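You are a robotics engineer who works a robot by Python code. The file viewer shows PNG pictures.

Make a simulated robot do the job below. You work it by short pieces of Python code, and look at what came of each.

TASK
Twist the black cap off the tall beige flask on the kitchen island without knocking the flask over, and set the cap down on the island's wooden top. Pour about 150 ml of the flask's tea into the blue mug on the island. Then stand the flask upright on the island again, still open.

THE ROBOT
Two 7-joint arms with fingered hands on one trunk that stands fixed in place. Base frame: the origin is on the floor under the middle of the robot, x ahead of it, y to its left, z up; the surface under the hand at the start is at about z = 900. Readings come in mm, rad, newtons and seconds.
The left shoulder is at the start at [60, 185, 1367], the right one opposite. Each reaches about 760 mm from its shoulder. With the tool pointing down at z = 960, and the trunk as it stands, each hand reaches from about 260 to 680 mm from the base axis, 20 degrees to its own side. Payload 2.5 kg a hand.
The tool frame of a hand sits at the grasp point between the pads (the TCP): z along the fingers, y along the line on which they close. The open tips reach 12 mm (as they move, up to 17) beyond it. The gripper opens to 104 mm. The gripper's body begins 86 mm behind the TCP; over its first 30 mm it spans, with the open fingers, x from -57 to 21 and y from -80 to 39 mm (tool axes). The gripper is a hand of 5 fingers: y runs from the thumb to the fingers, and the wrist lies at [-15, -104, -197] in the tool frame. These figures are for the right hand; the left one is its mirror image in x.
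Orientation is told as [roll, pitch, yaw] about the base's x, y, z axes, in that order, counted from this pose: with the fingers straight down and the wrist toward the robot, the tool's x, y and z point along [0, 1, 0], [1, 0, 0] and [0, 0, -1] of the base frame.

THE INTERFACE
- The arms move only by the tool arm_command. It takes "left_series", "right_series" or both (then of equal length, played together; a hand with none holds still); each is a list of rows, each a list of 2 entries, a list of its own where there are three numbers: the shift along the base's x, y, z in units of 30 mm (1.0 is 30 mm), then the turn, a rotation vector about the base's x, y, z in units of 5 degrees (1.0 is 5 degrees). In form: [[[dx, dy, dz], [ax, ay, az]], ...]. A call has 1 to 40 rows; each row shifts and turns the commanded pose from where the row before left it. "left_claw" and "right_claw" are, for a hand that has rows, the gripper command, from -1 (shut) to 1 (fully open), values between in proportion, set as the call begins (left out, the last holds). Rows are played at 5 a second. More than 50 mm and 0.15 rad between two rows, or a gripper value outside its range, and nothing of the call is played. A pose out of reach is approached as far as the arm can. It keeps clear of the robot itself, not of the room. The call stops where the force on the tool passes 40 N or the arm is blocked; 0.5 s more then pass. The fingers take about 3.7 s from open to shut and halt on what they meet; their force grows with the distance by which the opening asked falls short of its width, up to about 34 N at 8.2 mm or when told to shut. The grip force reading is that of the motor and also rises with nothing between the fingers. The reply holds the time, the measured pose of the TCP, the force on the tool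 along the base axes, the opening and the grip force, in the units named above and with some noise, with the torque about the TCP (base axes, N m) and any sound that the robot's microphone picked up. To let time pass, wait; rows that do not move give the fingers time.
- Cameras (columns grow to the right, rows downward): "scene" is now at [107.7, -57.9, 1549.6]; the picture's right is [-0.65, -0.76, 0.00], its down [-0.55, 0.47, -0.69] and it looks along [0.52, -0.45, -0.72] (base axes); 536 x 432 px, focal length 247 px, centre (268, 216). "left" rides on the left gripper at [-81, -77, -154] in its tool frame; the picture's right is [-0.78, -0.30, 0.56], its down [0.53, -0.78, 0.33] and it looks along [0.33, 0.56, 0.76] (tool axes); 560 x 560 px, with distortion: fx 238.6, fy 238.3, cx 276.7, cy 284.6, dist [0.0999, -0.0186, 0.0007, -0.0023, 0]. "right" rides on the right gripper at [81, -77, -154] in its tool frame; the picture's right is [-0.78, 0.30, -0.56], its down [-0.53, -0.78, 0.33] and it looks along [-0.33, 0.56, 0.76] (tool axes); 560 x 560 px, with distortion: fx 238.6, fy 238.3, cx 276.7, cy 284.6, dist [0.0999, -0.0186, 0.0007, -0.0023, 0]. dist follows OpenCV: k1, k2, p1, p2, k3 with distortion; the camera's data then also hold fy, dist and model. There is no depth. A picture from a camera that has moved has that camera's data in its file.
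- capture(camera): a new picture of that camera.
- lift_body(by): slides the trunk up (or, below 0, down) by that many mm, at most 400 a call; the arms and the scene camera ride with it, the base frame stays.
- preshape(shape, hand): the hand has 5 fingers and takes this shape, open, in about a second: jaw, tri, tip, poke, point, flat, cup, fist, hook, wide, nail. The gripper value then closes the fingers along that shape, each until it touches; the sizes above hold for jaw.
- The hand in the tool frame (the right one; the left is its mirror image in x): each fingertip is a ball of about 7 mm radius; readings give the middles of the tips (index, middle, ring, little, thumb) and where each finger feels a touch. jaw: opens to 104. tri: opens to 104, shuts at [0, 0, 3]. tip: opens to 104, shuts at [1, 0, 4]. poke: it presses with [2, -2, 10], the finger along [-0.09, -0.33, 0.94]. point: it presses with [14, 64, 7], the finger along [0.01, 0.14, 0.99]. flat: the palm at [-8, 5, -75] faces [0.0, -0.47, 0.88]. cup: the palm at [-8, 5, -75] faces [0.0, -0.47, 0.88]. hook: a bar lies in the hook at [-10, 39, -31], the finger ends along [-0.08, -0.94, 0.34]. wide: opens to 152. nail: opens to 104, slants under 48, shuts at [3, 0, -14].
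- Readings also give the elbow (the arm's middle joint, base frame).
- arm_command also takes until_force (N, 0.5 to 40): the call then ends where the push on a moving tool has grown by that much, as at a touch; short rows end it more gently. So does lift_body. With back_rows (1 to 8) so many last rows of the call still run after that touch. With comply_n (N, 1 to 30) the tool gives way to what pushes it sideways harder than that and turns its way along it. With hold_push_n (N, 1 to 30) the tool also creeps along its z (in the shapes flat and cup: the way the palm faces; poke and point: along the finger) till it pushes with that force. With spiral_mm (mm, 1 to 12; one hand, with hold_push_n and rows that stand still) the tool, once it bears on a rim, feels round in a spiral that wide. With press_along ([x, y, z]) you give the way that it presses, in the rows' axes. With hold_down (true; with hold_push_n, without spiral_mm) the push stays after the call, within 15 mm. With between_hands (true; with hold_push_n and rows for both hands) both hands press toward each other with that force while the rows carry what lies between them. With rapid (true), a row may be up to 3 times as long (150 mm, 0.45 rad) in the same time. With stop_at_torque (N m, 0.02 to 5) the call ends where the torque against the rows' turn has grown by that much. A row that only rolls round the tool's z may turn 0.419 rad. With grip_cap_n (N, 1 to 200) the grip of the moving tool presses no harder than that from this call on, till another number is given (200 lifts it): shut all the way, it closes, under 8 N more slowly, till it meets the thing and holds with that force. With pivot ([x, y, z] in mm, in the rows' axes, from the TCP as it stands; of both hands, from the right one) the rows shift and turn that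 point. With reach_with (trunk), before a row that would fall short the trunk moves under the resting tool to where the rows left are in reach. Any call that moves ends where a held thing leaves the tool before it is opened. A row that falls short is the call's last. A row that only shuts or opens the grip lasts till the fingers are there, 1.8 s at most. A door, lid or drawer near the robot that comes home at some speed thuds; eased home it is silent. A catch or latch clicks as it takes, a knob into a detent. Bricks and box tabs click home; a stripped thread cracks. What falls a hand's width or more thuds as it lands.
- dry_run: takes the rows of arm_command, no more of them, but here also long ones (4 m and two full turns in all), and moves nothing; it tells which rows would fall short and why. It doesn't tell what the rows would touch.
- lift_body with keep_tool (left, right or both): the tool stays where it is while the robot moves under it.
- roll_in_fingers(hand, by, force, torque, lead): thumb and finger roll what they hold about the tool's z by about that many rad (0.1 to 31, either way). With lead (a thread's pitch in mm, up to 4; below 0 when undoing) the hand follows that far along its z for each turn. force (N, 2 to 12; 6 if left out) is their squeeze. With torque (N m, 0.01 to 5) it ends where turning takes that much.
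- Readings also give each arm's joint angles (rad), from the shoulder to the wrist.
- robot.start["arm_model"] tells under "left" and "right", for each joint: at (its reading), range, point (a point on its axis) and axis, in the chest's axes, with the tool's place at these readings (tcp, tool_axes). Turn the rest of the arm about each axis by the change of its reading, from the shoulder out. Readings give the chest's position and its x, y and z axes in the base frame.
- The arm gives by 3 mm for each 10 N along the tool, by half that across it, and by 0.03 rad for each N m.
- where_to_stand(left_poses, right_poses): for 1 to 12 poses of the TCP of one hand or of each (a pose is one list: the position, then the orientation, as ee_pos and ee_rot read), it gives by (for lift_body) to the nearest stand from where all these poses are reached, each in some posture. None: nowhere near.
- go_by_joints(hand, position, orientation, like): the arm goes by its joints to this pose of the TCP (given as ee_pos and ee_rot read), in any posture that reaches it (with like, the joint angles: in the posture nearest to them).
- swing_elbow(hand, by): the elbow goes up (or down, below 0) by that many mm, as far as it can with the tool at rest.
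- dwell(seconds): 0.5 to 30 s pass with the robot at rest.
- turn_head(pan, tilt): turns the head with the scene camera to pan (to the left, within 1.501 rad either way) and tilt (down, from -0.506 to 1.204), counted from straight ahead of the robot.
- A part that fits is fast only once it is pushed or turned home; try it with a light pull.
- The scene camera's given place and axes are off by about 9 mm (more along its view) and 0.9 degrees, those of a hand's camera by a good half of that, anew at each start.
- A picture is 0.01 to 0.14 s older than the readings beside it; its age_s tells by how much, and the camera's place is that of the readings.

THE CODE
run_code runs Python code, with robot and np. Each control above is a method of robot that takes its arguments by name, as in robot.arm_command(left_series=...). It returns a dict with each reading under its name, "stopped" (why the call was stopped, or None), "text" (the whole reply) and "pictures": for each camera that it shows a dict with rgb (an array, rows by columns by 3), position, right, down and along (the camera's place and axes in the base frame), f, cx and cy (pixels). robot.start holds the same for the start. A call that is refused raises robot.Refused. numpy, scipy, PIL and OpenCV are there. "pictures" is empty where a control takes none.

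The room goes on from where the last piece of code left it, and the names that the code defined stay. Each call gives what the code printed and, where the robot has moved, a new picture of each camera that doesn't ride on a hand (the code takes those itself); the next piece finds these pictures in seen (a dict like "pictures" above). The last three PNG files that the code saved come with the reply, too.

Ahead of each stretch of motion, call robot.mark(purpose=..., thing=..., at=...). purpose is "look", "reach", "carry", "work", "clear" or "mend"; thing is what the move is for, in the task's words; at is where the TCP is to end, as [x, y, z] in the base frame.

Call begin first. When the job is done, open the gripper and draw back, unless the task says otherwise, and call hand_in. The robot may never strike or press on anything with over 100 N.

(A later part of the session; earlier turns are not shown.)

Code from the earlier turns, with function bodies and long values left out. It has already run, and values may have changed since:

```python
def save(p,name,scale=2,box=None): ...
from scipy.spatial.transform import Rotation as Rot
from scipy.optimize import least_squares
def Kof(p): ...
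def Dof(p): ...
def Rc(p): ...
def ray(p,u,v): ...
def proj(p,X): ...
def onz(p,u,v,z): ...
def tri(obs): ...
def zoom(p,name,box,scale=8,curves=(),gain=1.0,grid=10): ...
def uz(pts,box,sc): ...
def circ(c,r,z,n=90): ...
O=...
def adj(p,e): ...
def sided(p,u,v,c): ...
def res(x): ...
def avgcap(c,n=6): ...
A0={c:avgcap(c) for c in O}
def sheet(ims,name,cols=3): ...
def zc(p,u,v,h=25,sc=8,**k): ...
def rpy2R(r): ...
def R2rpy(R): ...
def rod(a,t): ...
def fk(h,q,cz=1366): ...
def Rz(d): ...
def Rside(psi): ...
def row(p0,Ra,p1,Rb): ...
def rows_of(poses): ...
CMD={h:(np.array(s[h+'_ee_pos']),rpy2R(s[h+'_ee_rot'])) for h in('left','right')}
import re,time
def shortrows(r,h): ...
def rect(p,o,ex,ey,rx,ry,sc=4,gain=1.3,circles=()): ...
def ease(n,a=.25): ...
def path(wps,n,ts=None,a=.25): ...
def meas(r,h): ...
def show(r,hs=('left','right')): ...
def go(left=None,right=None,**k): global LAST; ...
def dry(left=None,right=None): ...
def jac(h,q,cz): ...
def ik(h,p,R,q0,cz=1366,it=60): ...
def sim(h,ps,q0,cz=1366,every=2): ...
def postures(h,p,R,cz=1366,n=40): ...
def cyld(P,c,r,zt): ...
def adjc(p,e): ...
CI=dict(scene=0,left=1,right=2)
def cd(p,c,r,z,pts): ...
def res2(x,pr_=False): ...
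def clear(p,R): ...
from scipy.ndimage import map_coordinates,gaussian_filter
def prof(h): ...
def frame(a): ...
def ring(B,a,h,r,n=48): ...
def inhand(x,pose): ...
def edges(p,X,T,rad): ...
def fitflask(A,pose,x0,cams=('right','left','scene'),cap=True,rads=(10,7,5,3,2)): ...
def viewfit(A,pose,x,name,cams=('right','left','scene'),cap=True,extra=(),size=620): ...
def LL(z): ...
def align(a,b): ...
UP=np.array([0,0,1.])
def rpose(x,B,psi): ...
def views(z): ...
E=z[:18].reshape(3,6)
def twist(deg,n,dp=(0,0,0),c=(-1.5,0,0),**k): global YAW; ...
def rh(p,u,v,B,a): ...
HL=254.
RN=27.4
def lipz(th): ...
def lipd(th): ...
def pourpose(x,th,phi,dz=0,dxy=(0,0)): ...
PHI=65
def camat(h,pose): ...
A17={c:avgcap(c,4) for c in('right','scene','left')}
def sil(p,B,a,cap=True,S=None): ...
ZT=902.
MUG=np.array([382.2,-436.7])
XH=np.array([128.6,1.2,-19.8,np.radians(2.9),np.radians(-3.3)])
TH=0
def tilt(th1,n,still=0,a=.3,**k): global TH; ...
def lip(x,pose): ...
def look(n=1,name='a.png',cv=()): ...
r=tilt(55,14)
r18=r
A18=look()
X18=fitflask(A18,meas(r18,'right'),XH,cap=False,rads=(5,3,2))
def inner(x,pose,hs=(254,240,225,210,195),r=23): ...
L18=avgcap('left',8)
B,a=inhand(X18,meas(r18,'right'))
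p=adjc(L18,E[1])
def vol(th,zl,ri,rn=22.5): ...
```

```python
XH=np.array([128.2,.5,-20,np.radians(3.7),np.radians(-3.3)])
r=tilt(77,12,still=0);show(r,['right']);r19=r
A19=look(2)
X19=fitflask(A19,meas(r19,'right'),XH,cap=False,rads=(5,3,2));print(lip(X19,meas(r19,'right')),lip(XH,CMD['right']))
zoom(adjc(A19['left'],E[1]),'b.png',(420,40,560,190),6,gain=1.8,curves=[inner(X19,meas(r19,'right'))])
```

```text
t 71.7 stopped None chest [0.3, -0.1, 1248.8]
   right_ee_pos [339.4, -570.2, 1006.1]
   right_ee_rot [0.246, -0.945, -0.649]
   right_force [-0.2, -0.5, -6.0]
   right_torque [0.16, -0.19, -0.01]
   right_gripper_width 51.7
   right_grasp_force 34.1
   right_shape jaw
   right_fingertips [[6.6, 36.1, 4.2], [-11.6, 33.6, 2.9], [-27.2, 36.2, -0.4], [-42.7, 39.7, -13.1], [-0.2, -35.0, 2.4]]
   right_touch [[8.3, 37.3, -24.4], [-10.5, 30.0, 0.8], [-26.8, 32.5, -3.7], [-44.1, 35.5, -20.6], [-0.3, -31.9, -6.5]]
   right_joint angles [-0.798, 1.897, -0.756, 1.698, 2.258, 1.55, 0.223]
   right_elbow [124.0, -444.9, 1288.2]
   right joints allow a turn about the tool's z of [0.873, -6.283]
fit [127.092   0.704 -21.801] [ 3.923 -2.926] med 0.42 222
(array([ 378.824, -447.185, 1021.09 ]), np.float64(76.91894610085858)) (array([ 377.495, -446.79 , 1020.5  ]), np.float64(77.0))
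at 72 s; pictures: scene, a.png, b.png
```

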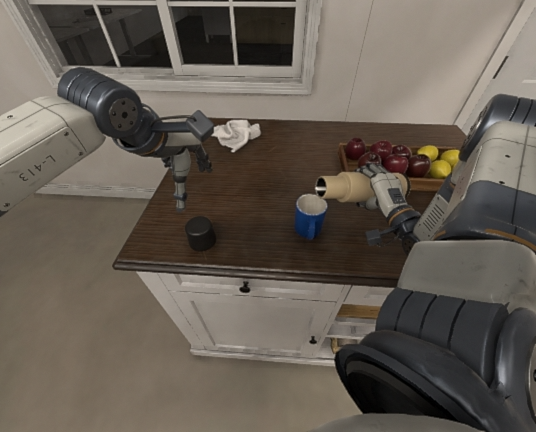

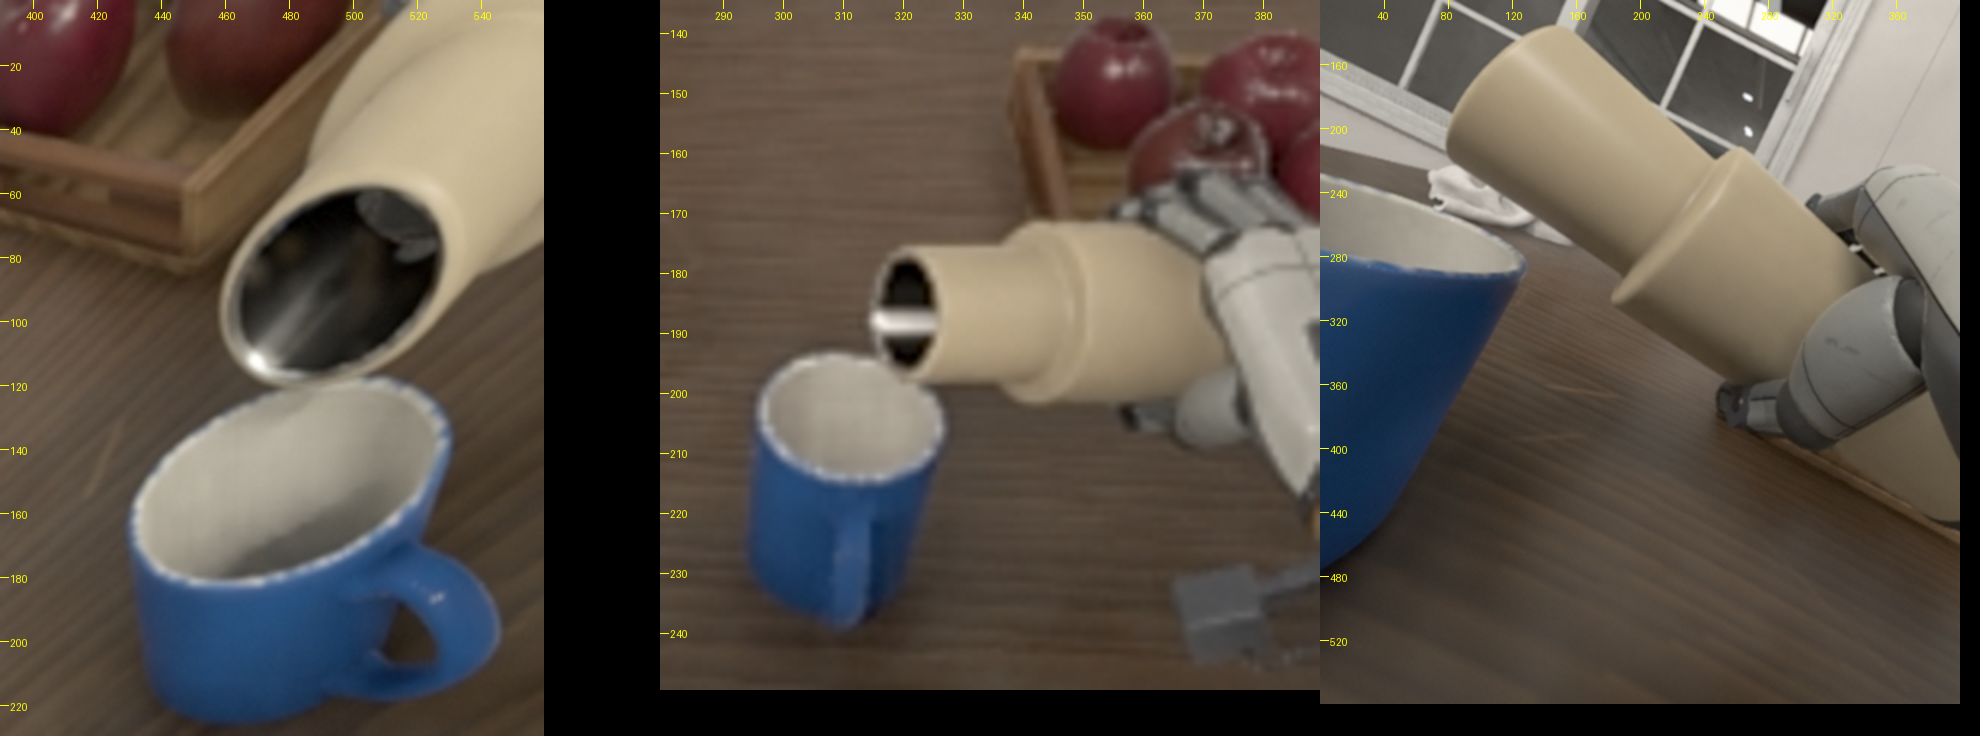

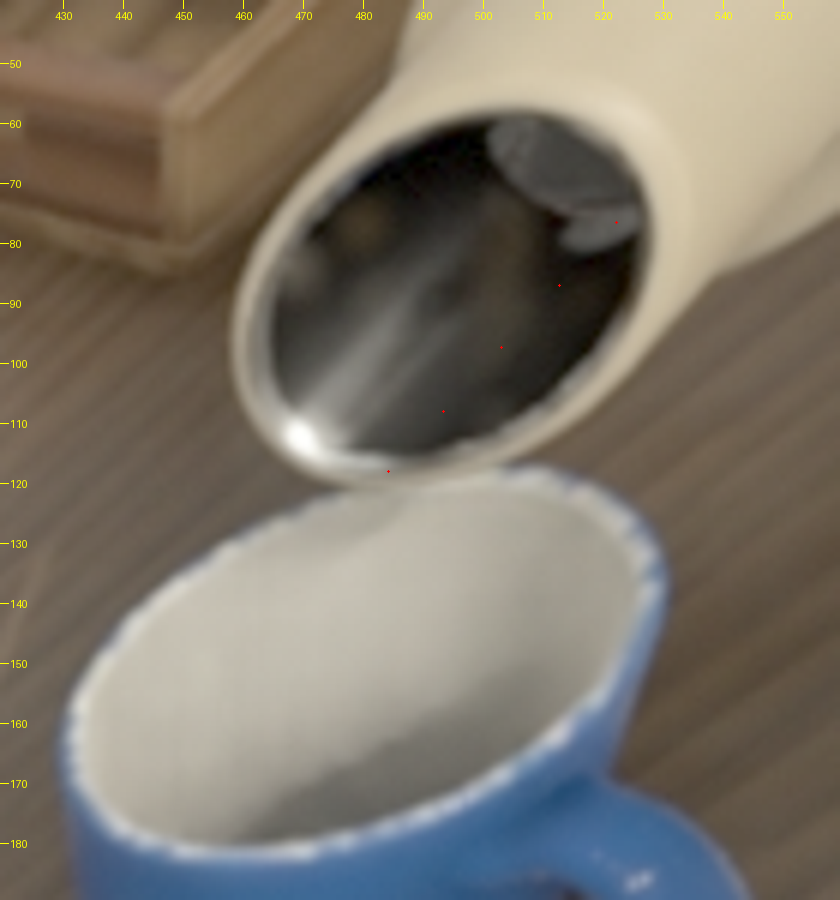

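```python
zl=202*np.cos(np.radians(77))-22.5*np.sin(np.radians(77))
for ri in(29,32,34): print(ri,vol(77,zl,ri))
ZF=909.
def mugr(z): return np.interp(z,[ZF,ZF+8,997],[33,34.5,36])
def mugvol(z):
    zz=np.arange(ZF,z,.1);return (np.pi*mugr(zz)**2).sum()*.1/1000
ZS=np.arange(922,985,.5)
def strip(p,c):
    q=adjc(A19[c],E[CI[c]]);h0=np.arctan2(*(MUG-q['position'][:2])[::-1])
    az=h0+np.radians(np.arange(-36,37,3));Z,Az=np.meshgrid(ZS,az,indexing='ij')
    X=np.stack([MUG[0]+mugr(Z)*np.cos(Az),MUG[1]+mugr(Z)*np.sin(Az),Z],-1).reshape(-1,3)
    Y=X+(q['position']-X)*((997-X[:,2])/(q['position'][2]-X[:,2]))[:,None];vis=(np.linalg.norm(Y[:,:2]-MUG,axis=1)<34.5).reshape(Z.shape)
    uv=proj(q,X);I=np.stack([map_coordinates(np.asarray(p['rgb'],float)[...,k],[uv[:,1],uv[:,0]],order=1) for k in range(3)],-1).reshape(*Z.shape,3)
    return I,vis
REF={c:strip(A19[c],c) for c in('left','scene')}
def level(p,c):
    I,vis=strip(p,c);q=I[...,2]/REF[c][0][...,2];q=q/np.median(q[ZS>972]);out=[]
    for j in range(q.shape[1]):
        k=np.where(vis[:,j])[0]
        if len(k)<10: continue
        col=q[k,j];lo=col[:3].mean()
        if lo>.8: out.append(np.nan);continue
        up=np.where(col>max(.78,(lo+1)/2))[0];out.append(ZS[k[up[0]]] if len(up) else 999)
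    out=np.array(out);g=out[out<968]
    return float(np.percentile(g,45)) if len(g)>=9 else None
for c in REF: print(c,level(A19[c],c),level(A18[c],c),ZS[REF[c][1].argmax(0)])
t0=time.time();pp=robot.capture(camera='left')['pictures']['left'];t1=time.time();level(pp,'left');print(t1-t0,time.time()-t1)
dry(right=[CMD['right']]+[pourpose(XH,t,PHI) for t in(80,85,90,93)])
p=adjc(A0['right'],E[2]);ff=least_squares(lambda x:cd(p,MUG,x[0],x[1],O['right']['floor']),[33,909]);print(ff.x,ff.fun)
zoom(p,'a.png',(165,310,230,370),12,gain=1.8,curves=[circ(MUG,33,909,50),circ(MUG,36,997,50)])
```

```text
29 248.48958509101388
32 301.53153275942003
34 339.69447401544426
left None None [923.5 922.  922.  922.  922.  922.  922.  922.  922.  922.  922.  922.  922.  922.  922.  922.  922.  922.  922.  922.  922.  922.  922.  922.  923.5]
scene None None [940.  938.  936.  934.5 933.  931.5 930.5 929.5 929.  928.  928.  927.5 927.5 927.5 928.  928.  929.  929.5 930.5 931.5 933.  934.5 936.  938.  940. ]
6.619839191436768 0.005869626998901367
right max step 9.66976244738551 0.08726646259971671
every row is in reach
right fingertips at the last pose, as now bent (base frame): [[364.0, -569.0, 1064.0], [356.0, -584.0, 1065.0], [347.0, -597.0, 1071.0], [334.0, -607.0, 1084.0], [320.0, -564.0, 1009.0]]
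[ 34.518 908.287] [ 0.002 -0.165  0.     0.314 -0.144]
at 73 s; pictures: scene, a.png
```

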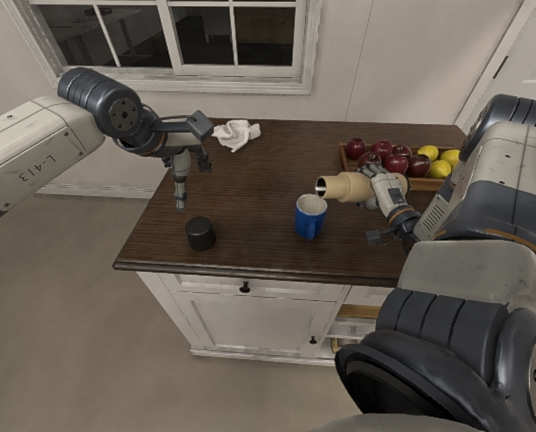

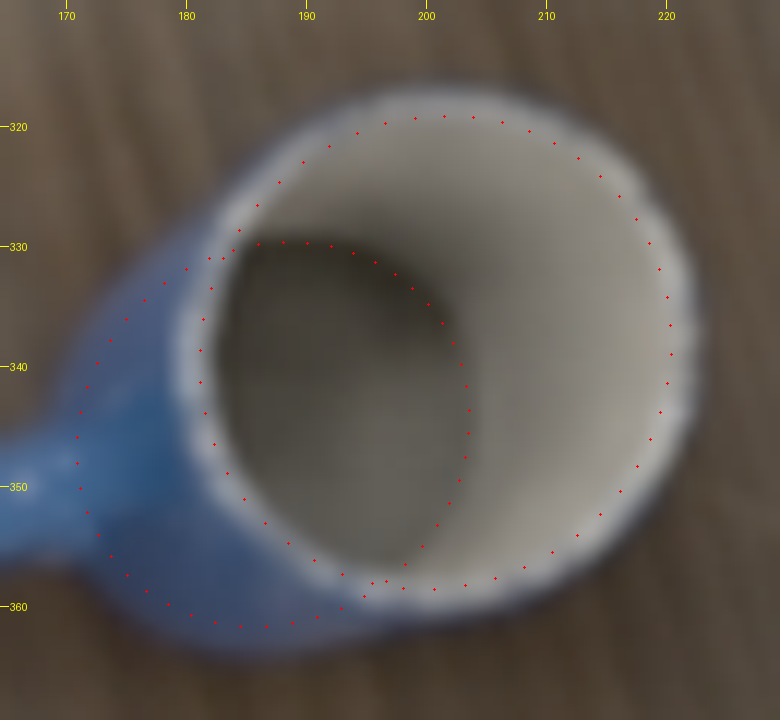

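```python
ZF=908.5
def mugr(z): return np.interp(z,[ZF,ZF+8,997],[33.7,34.7,36])
LOG=[];PICS=[]
def tiltseq(ths):
    global TH
    r=go(right=[CMD['right']]+[pourpose(XH,t,PHI) for t in ths]);TH=ths[-1];return r
r=tiltseq([77.6,78.6,79.6,80.5,81.3,82,82.6,83.1,83.5,83.9,84.3,84.7,85,85.3,85.6,85.9]);tstart=r['t']
prev=None
for k in range(22):
    pp=robot.capture(camera='left')['pictures']['left'];PICS.append(pp)
    try: z=level(pp,'left')
    except Exception as e: z=None
    v=mugvol(z) if z else None
    LOG.append((r['t'],TH,r['right_force'][2],z,v and round(v)))
    rate=np.clip((v-prev[1])/(r['t']-prev[0]),4,25) if v and prev else 15
    if v: prev=(r['t'],v)
    if r['stopped'] or (v and v+rate*.9>=150) or r['t']-tstart>(9 if v else 5): break
    r=tiltseq([min(88,TH+.25),min(88,TH+.5)])
r=tiltseq([TH-2.5,TH-5.5,TH-8.5,TH-11,TH-12.5])
for l in LOG: print(l)
r=robot.dwell(seconds=3);show(r,['right']);r20=r
A20=look(2)
for c in REF:
    z=level(A20[c],c);print(c,z,z and mugvol(z))
sheet([zoom(p,None,(420,50,550,190),2.4,gain=1.4,grid=40) for p in PICS],'b.png',5)
```

```text
(76.1, 85.9, -5.4, None, None)
(77.0, 86.4, -6.4, None, None)
(78.0, 86.9, -5.0, 929.5, 79)
(78.7, 87.4, -4.3, 934.5, 98)
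(79.2, 87.9, -5.6, 937.5, 110)
(79.8, 88, -4.1, 941.5, 125)
(80.3, 88, -5.2, 943.0, 131)
(80.9, 88, -5.3, 944.0, 135)
(81.4, 88, -4.2, 945.5, 141)
t 85.9 stopped None chest [0.2, -0.0, 1248.8]
   right_ee_pos [338.3, -567.5, 1004.3]
   right_ee_rot [0.281, -0.937, -0.68]
   right_force [0.0, 0.4, -5.4]
   right_mean force [-0.02, 0.09, -4.86]
   right_torque [0.13, -0.15, -0.04]
   right_gripper_width 51.5
   right_grasp_force 34.1
   right_shape jaw
   right_fingertips [[6.0, 35.0, 4.3], [-9.3, 34.1, 3.4], [-27.4, 36.0, -0.2], [-42.8, 39.0, -12.3], [0.7, -34.5, 2.8]]
   right_touch [[7.8, 37.4, -24.1], [-10.2, 30.1, 1.4], [-27.4, 32.9, -4.2], [-42.4, 34.9, -20.9], [1.4, -33.3, -5.8]]
   right_joint angles [-0.761, 1.871, -0.766, 1.695, 2.243, 1.527, 0.223]
   right_elbow [118.4, -446.8, 1285.4]
left 945.5 140.56972891566608
scene 945.5 140.56972891566608
at 86 s; pictures: scene, a.png, b.png
```

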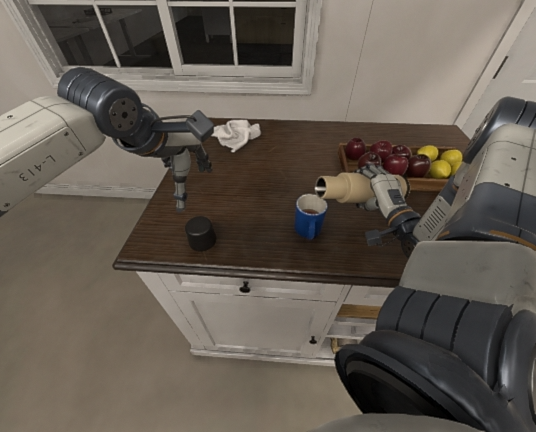

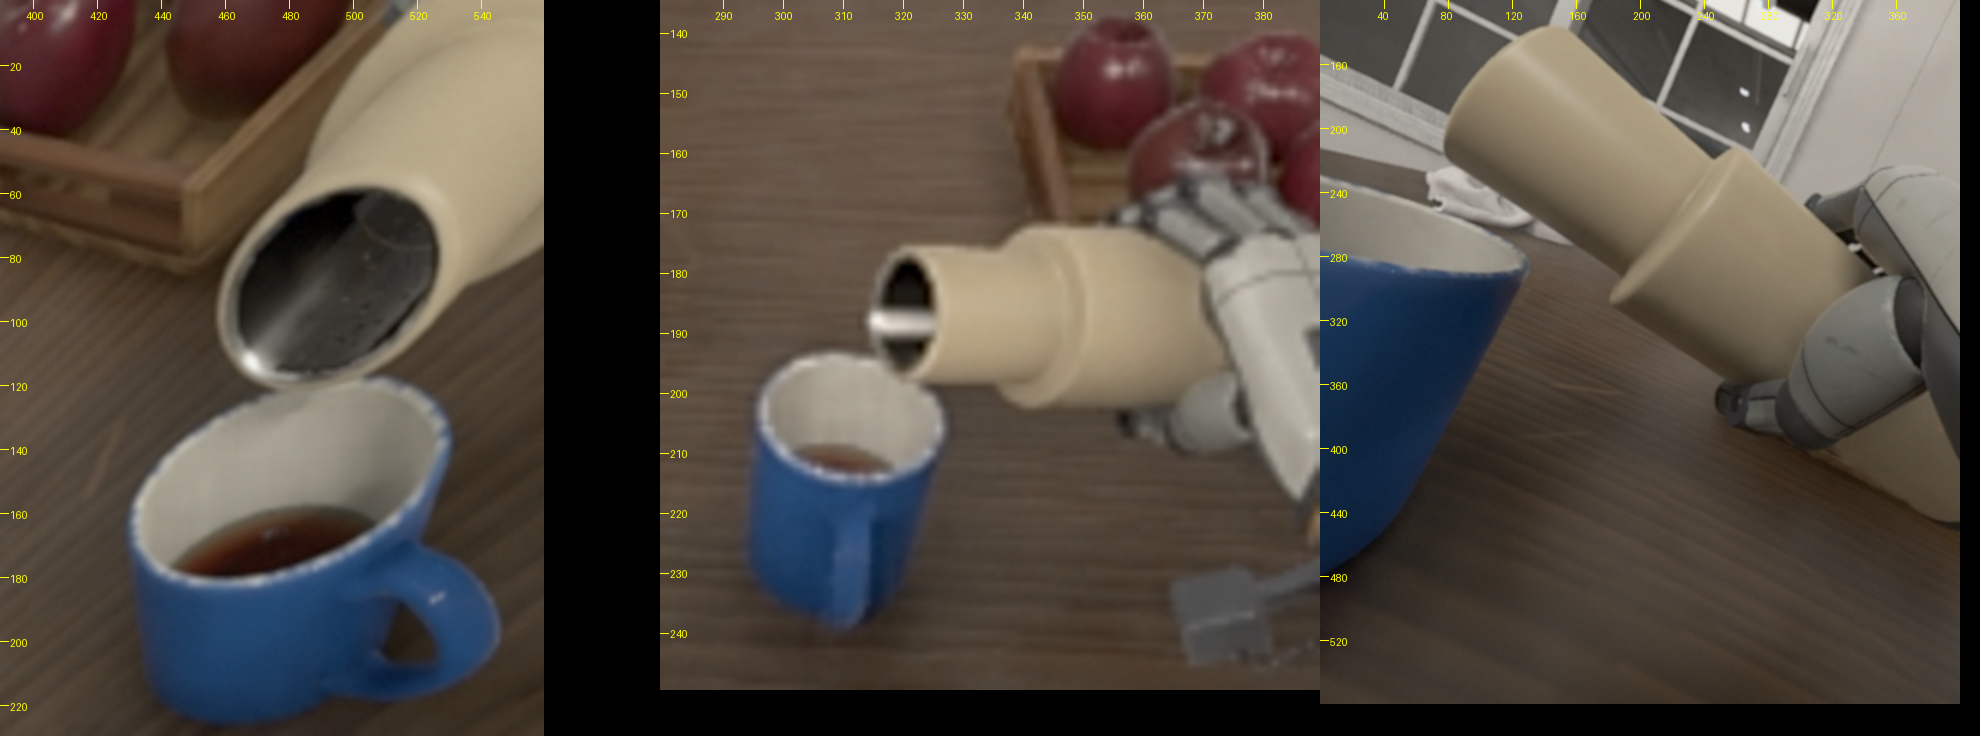

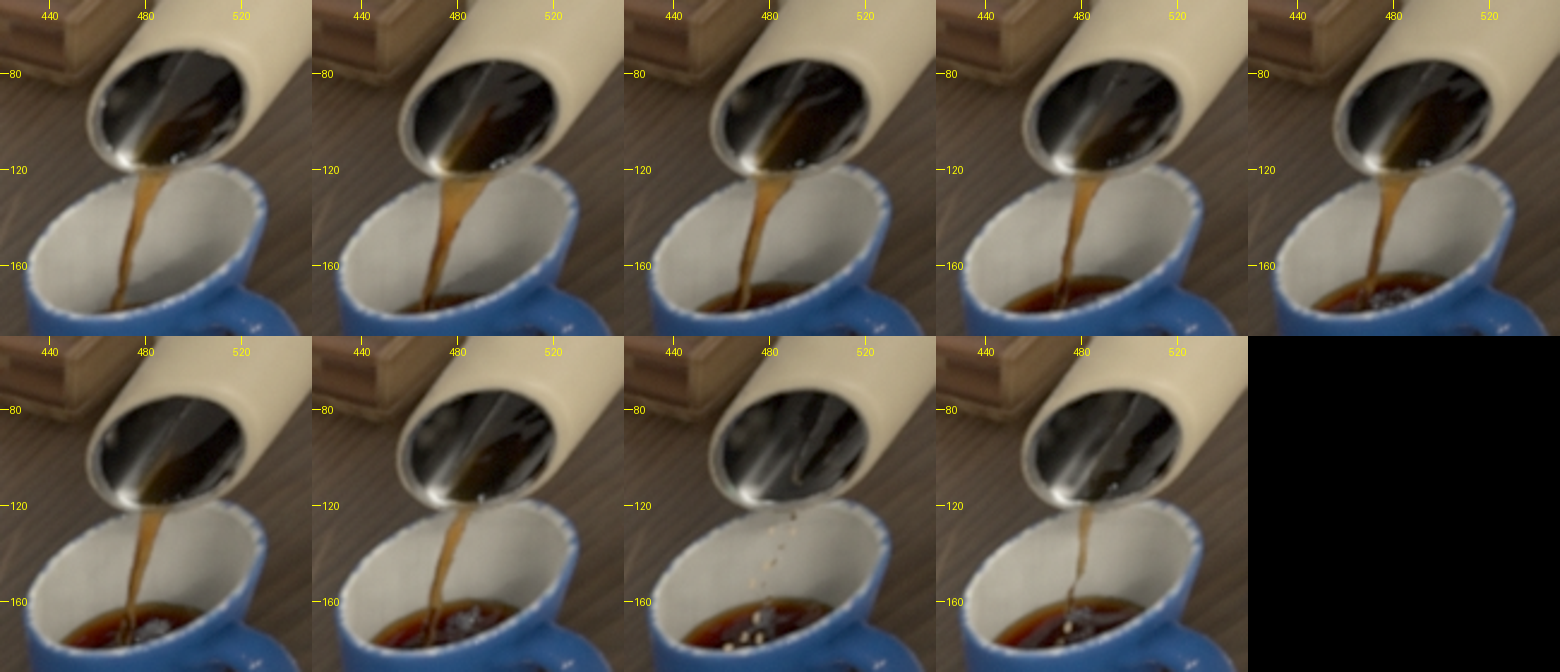

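```python
r=robot.dwell(seconds=6);print(r['right_mean force'])
L21=avgcap('left',6);p=adjc(L21,E[1])
I,vis=strip(L21,'left');q=I[...,2]/REF['left'][0][...,2]
print(np.c_[ZS,np.median(q[:,4:20],1)][36:64:2].T)
zoom(p,'a.png',(422,108,538,190),10,gain=1.2,curves=[circ(MUG,36,997,70),circ(MUG,35.3,946,70)])
zoom(adjc(A19['right'],E[2]),'b.png',(0,210,160,500),4,gain=1.6,curves=[circ(MUG,40,996,120),circ(MUG,36,997,120),circ(MUG,39,950,120),circ(MUG,38,910,120)])
for pp,pts in[(adjc(A17['right'],E[2]),uz([(300,112),(400,166),(500,221)],(185,440),3.6)),(adjc(A17['left'],E[1]),uz([(131,370),(141,450),(153,520),(610,240),(587,300),(535,450)],(405,105),5))]:
    for u,v in pts:
        rr,h=rh(pp,u,v,np.r_[MUG,0],UP);print((rr.min().round(1),h[rr.argmin()].round()),end=' ')
    print()
```

```text
[-0.11, 0.03, -4.92]
[[940.    941.    942.    943.    944.    945.    946.    947.    948.    949.    950.    951.    952.    953.   ]
 [  0.343   0.378   0.417   0.485   0.582   0.703   0.827   0.904   0.936   0.942   0.944   0.943   0.942   0.944]]
(np.float64(40.5), np.float64(980.0)) (np.float64(39.7), np.float64(945.0)) (np.float64(38.9), np.float64(908.0)) 
(np.float64(40.0), np.float64(976.0)) (np.float64(39.5), np.float64(943.0)) (np.float64(38.2), np.float64(908.0)) (np.float64(39.2), np.float64(984.0)) (np.float64(38.6), np.float64(967.0)) (np.float64(37.6), np.float64(916.0))
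at 92 s; pictures: scene, a.png, b.png
```

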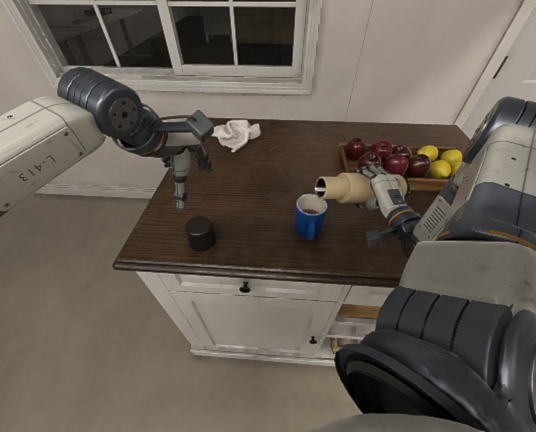

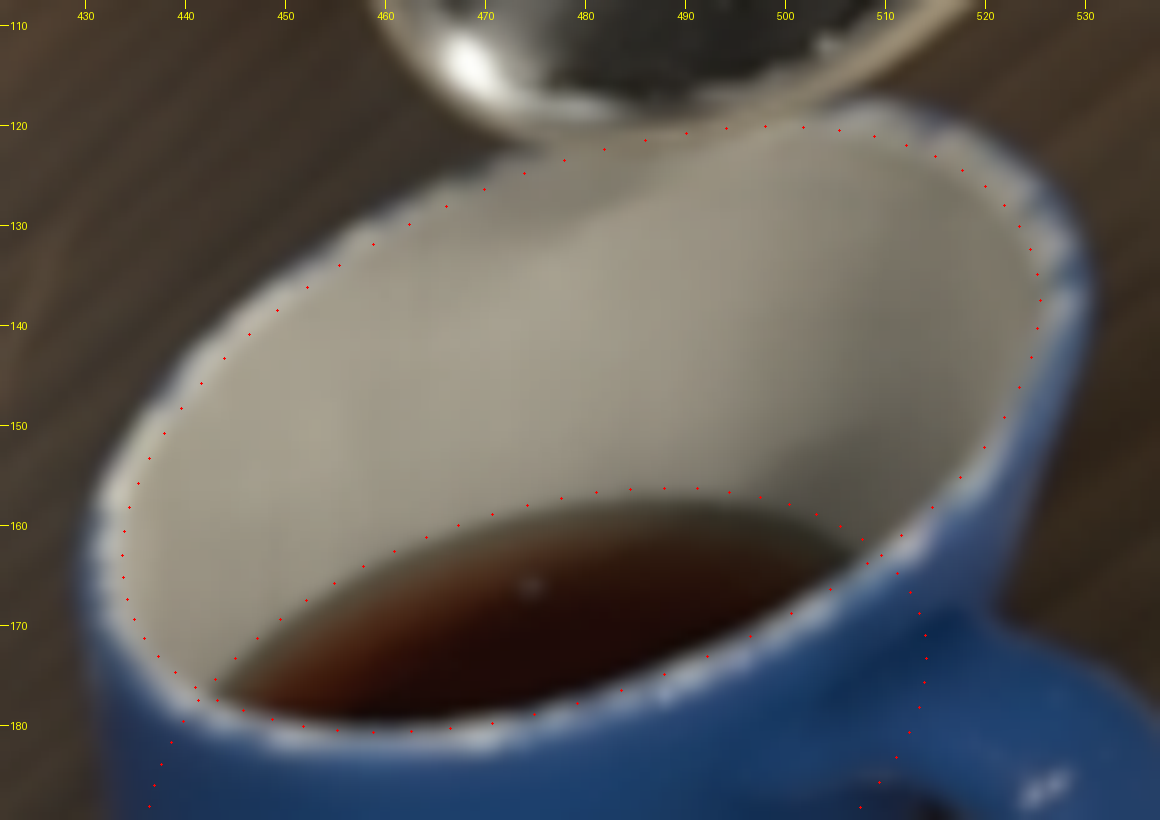

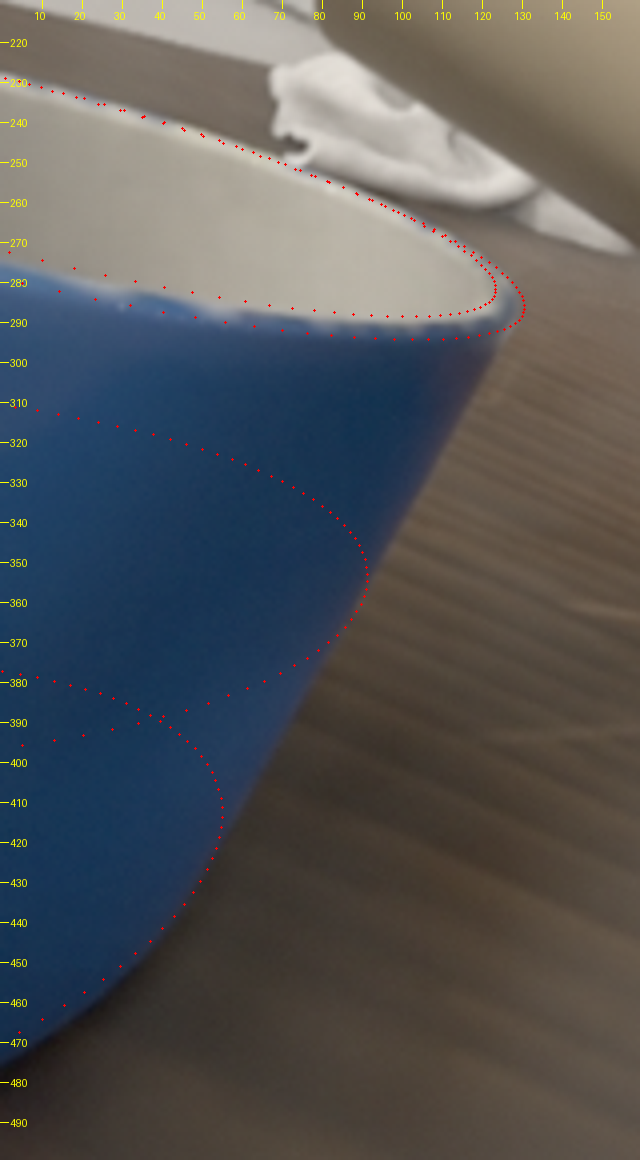

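```python
LOG=[];PICS=[]
r=tiltseq([76.2,77.6,79.3,81,82.6,84,85.1,86,86.7,87.2,87.6,87.9,88.15,88.35,88.5]);tstart=r['t']
for k in range(14):
    pp=robot.capture(camera='left')['pictures']['left'];PICS.append(pp);z=level(pp,'left')
    LOG.append((r['t'],TH,lip(XH,meas(r,'right'))[1].round(2),z))
    if r['stopped'] or z is None or z>=948.7 or r['t']-tstart>6: break
    r=tiltseq([min(89.4,TH+.1),min(89.4,TH+.2)])
r=tiltseq([TH-2.5,TH-5.5,TH-8.5,TH-11,TH-12.5])
for l in LOG: print(l)
r=robot.dwell(seconds=3);print(r['right_mean force']);r22=r
A22=look(2)
for c in REF:
    z=level(A22[c],c);print(c,z,z and mugvol(z))
sheet([zoom(p,None,(420,50,550,190),2.4,gain=1.4,grid=40) for p in PICS],'b.png',5)
X22=fitflask(A22,meas(r22,'right'),XH,cap=False,rads=(5,3,2))
```

```text
(95.1, 88.5, np.float64(88.52), 945.5)
(95.9, 88.7, np.float64(88.72), 947.5)
(96.4, 88.9, np.float64(88.83), 949.5)
[-0.01, -0.06, -4.64]
left 949.0 154.19041896017595
scene 949.0 154.19041896017595
fit [127.987   0.043 -18.951] [ 3.629 -2.835] med 0.49 221
at 101 s; pictures: scene, a.png, b.png
```

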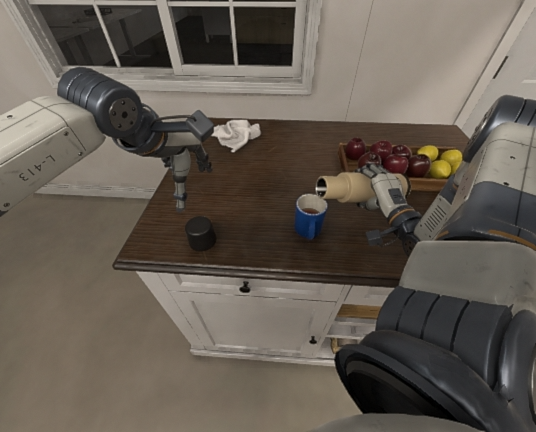

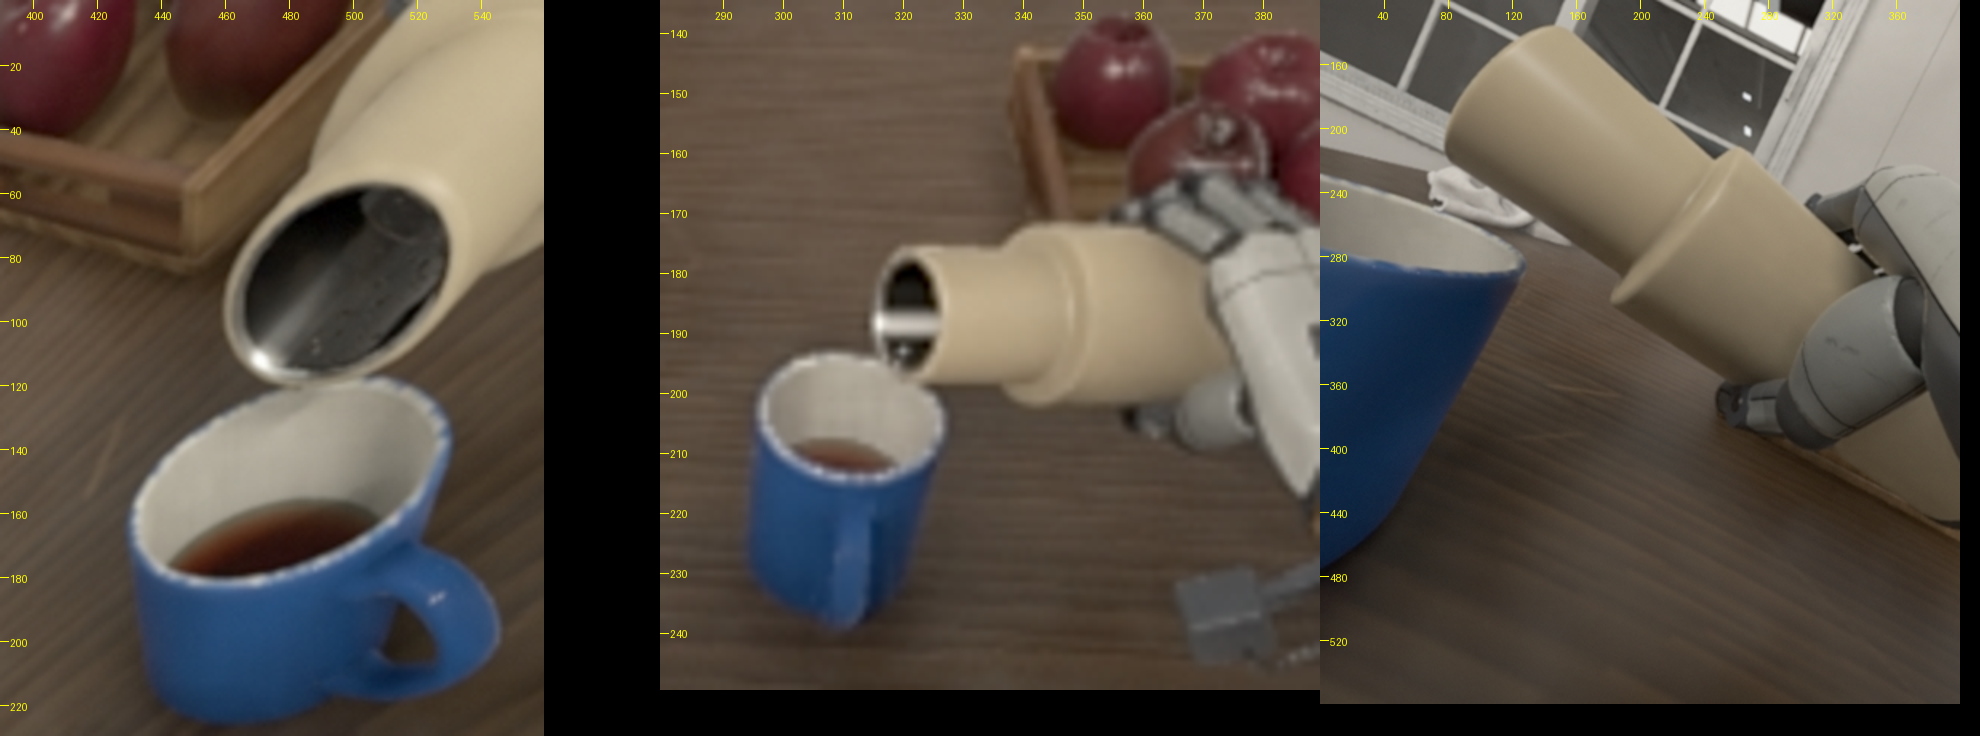

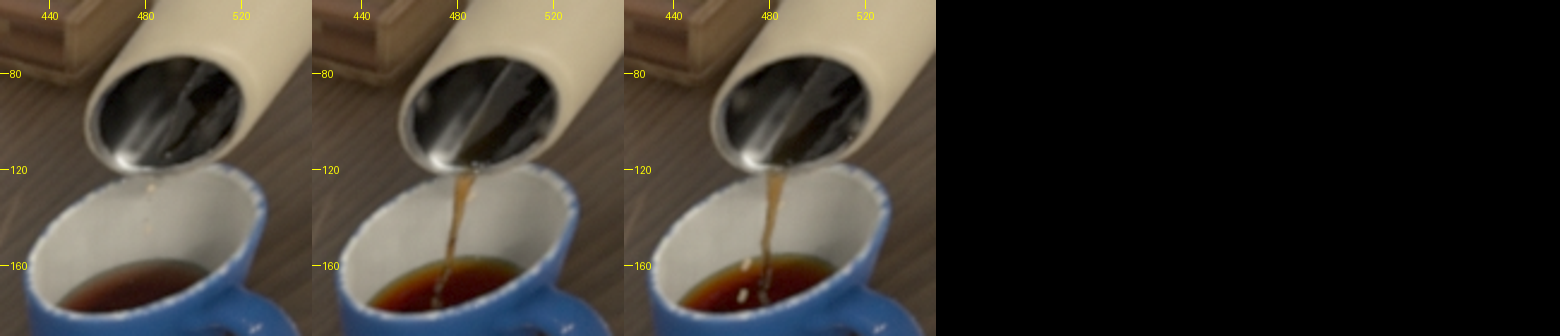

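```python
XS=np.array([128.3,.7,-19.6,np.radians(3.2),np.radians(-3.1)])
SP=np.array([325,-575.]);fin=rpose(XS,np.r_[SP,ZT+7],PHI-55)
us=ease(20,.3);e0=pourpose(XH,0,PHI);ps=[]
for u in us:
    p,R=pourpose(XH,TH*(1-u),PHI);w=np.clip((u-.55)/.45,0,1)**2
    ps.append((p+(fin[0]-e0[0])*w,Rot.from_rotvec(Rot.from_matrix(fin[1]@e0[1].T).as_rotvec()*w).as_matrix()@R))
print([round(inhand(XS,q)[0][2]-38*np.sqrt(max(0,1-inhand(XS,q)[1][2]**2))-ZT) for q in ps])
zd=Rside(PHI-55)[:,2]
d=dry(right=ps+[(fin[0]-[0,0,12],fin[1]),(fin[0]-zd*40+[0,0,10],fin[1]),(fin[0]-zd*80+[0,0,35],fin[1]),(fin[0]-zd*130+[0,0,80],fin[1])])
assert not [k for k in shortrows(d,'right') if k<=23]
robot.mark(purpose='carry',thing='beige flask',at=(fin[0]-[0,0,7]).tolist())
r=go(right=ps);show(r,['right']);r23=r
A23={c:avgcap(c,1) for c in('right','scene','left')}
X23=fitflask(A23,meas(r23,'right'),XS,cap=False,rads=(4,3,2));print(inhand(X23,meas(r23,'right')))
```

```text
[50, 47, 39, 28, 23, 23, 23, 23, 23, 22, 22, 22, 22, 21, 19, 17, 14, 12, 9, 8, 7]
right max step 67.26812023536853 0.08511256249153001
every row is in reach
right fingertips at the last pose, as now bent (base frame): [[227.0, -627.0, 1124.0], [226.0, -627.0, 1107.0], [221.0, -631.0, 1092.0], [208.0, -638.0, 1077.0], [213.0, -558.0, 1115.0]]
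t 105.5 stopped None chest [0.3, 0.1, 1248.7]
   right_ee_pos [343.2, -572.1, 1035.8]
   right_ee_rot [1.51, -0.054, -1.393]
   right_force [-0.3, -0.4, -4.9]
   right_torque [0.0, -0.11, 0.01]
   right_gripper_width 51.4
   right_grasp_force 34.5
   right_shape jaw
   right_fingertips [[6.0, 35.3, 3.6], [-10.3, 34.9, 3.8], [-27.4, 36.0, -0.2], [-42.5, 39.8, -13.0], [0.1, -34.7, 2.5]]
   right_touch [[7.9, 38.4, -24.1], [-10.7, 29.9, 1.1], [-28.0, 32.7, -3.9], [-44.3, 36.0, -22.6], [-0.1, -32.8, -6.2]]
   right_joint angles [-0.529, 1.792, -0.909, 1.623, 2.166, 1.377, 1.539]
   right_elbow [92.2, -453.1, 1280.4]
   right joints allow a turn about the tool's z of [1.047, -1.396]
fit [127.119   0.36  -18.47 ] [ 2.532 -2.66 ] med 0.22 205
(array([ 323.531, -577.215,  909.84 ]), array([0.012, 0.012, 1.   ]))
at 105 s; pictures: scene
```

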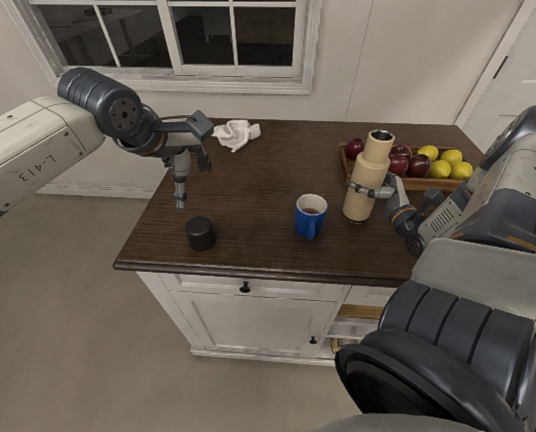

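```python
p0,Ra=CMD['right'];Tc=Rot.from_matrix(align(np.array([.008,.008,1]),UP)).as_rotvec()
ps=[(p0-[0,0,z],Rot.from_rotvec(Tc*min(1,z/4)).as_matrix()@Ra) for z in(0,2,4,5.5,7,8.5,10,11.5,13,14.5,16)]
r=go(right=ps,until_force=4.5);show(r,['right']);r24=r
print(inhand(X23,meas(r,'right')))
```

```text
t 107.4 stopped stopped in row 7 (right hand): the force on the tool changed by as much as was asked; the commanded pose now lies on the row's line, as far along as the tool got chest [0.1, 0.3, 1248.7]
   right_ee_pos [343.9, -571.7, 1029.0]
   right_ee_rot [1.521, -0.053, -1.395]
   right_force [-0.1, 0.2, -2.0]
   right_torque [-0.04, -0.1, 0.01]
   right_gripper_width 51.4
   right_grasp_force 34.0
   right_shape jaw
   right_fingertips [[6.0, 35.3, 3.6], [-9.8, 34.1, 4.5], [-27.4, 36.0, -0.2], [-43.2, 41.4, -12.3], [1.0, -34.6, 1.8]]
   right_touch [[8.1, 38.4, -23.2], [-10.3, 30.5, 1.8], [-26.6, 33.3, -3.8], [-44.6, 35.7, -21.9], [-0.1, -31.4, -5.1]]
   right_joint angles [-0.524, 1.749, -0.888, 1.592, 2.142, 1.363, 1.531]
   right_elbow [87.9, -452.5, 1271.5]
   right joints allow a turn about the tool's z of [1.047, -1.222]
   stopped in row 7 (right hand) the force on the tool changed by as much as was asked; the commanded pose now lies on the row's line, as far along as the tool got
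(array([ 325.565, -576.42 ,  902.823]), array([0.002, 0.009, 1.   ]))
at 107 s; pictures: scene
```

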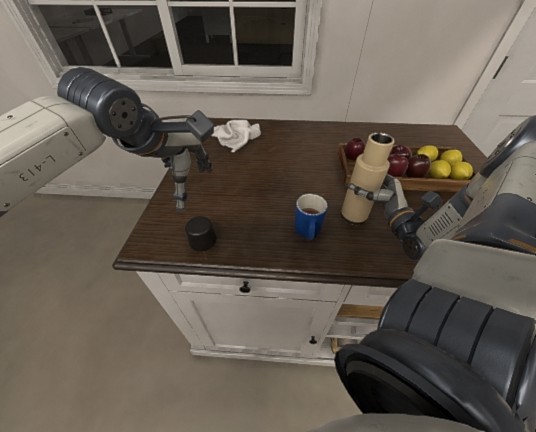

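```python
p0,Ra=CMD['right'];pe=p0-zd*125+[0,0,60]
robot.mark(purpose='clear',thing='beige flask',at=pe.tolist())
r=go(right=[CMD['right']]*2,right_claw=1);show(r,['right'])
assert r['right_gripper_width']>95
ps=path([(p0,Ra),(p0-zd*45+[0,0,8],Ra),(pe,Ra)],10,ts=[0,.42,1],a=.35);d=dry(right=ps)
if not shortrows(d,'right') and np.linalg.norm(r['right_force'])<3:
    r=go(right=ps);show(r)
A25={c:avgcap(c,2) for c in('right','scene','left')}
zoom(A25['scene'],'a.png',(100,90,500,310),3,gain=1.3,grid=50);save(A25['left'],'b.png',1.8);save(A25['right'],'c.png',1.6)
```

```text
t 109.0 stopped None chest [-0.0, 0.5, 1248.7]
   right_ee_pos [344.0, -571.7, 1029.0]
   right_ee_rot [1.518, -0.051, -1.393]
   right_force [0.6, 0.2, -1.1]
   right_mean force [-0.19, -0.02, -0.35]
   right_torque [-0.01, 0.01, -0.01]
   right_gripper_width 94.0
   right_grasp_force 0.0
   right_shape jaw
   right_fingertips [[6.1, 58.8, 3.0], [-10.9, 59.3, 4.0], [-28.0, 59.5, 0.2], [-42.1, 53.9, -17.9], [0.3, -59.4, 0.8]]
   right_joint angles [-0.524, 1.749, -0.888, 1.592, 2.142, 1.361, 1.531]
   right_elbow [87.9, -452.5, 1271.5]
   right joints allow a turn about the tool's z of [1.047, -1.222]
Traceback (most recent call last):
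  File "code52", line 5, in <module>
    assert r['right_gripper_width']>95
           ^^^^^^^^^^^^^^^^^^^^^^^^^^^
AssertionError
at 109 s; pictures: scene
```

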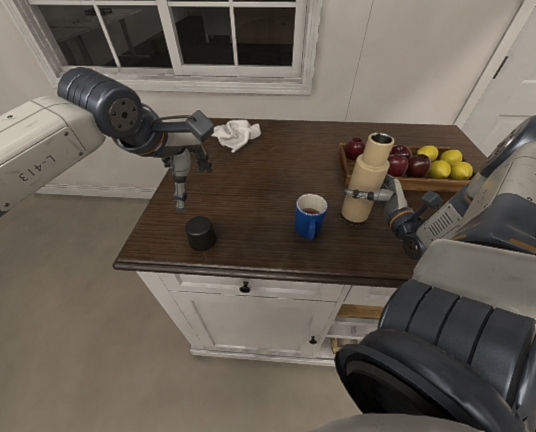

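```python
ps=path([(p0,Ra),(p0-zd*45+[0,0,8],Ra),(pe,Ra)],10,ts=[0,.42,1],a=.35);d=dry(right=ps)
if not shortrows(d,'right'):
    r=go(right=ps);show(r)
A25={c:avgcap(c,2) for c in('right','scene','left')}
zoom(A25['scene'],'a.png',(100,90,500,310),3,gain=1.3,grid=50);save(A25['left'],'b.png',1.8);save(A25['right'],'c.png',1.6)
for c in REF:
    z=level(A25[c],c);print(c,z,z and mugvol(z))
```

```text
right max step 22.047222886953048 0.0
every row is in reach
right fingertips at the last pose, as now bent (base frame): [[234.0, -650.0, 1098.0], [235.0, -651.0, 1081.0], [230.0, -653.0, 1064.0], [211.0, -652.0, 1051.0], [212.0, -534.0, 1086.0]]
t 113.3 stopped None chest [-0.1, 0.5, 1248.7]
   left_ee_pos [485.1, -188.6, 1128.2]
   left_ee_rot [-0.003, 0.001, -0.904]
   left_force [-0.4, 0.1, 0.3]
   left_torque [-0.02, 0.0, 0.0]
   left_gripper_width 102.3
   left_grasp_force 0.0
   left_shape tri
   left_fingertips [[-7.9, 59.9, 3.0], [8.2, 58.9, 4.1], [24.8, -6.8, -54.7], [36.6, -8.4, -61.2], [0.4, -59.8, 0.8]]
   left_joint angles [1.73, -0.105, -1.499, 1.089, -1.656, 1.075, -2.8]
   left_elbow [325.0, 136.3, 1293.7]
   right_ee_pos [222.1, -592.8, 1088.9]
   right_ee_rot [1.518, -0.051, -1.393]
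   right_force [0.2, -0.3, 0.7]
   right_torque [0.03, 0.01, -0.01]
   right_gripper_width 94.0
   right_grasp_force 0.1
   right_shape jaw
   right_fingertips [[6.1, 58.8, 3.0], [-10.9, 59.3, 4.0], [-28.0, 59.5, 0.2], [-43.1, 56.6, -19.3], [0.3, -59.4, 0.8]]
   right_joint angles [-0.595, 1.922, -1.384, 1.681, 2.199, 1.798, 1.899]
   right_elbow [104.7, -445.9, 1308.9]
   right joints allow a turn about the tool's z of [0.873, -0.698]
left 949.5 156.13980428320002
scene 949.4 155.74985572680097
at 114 s; pictures: scene, a.png, b.png, c.png
```

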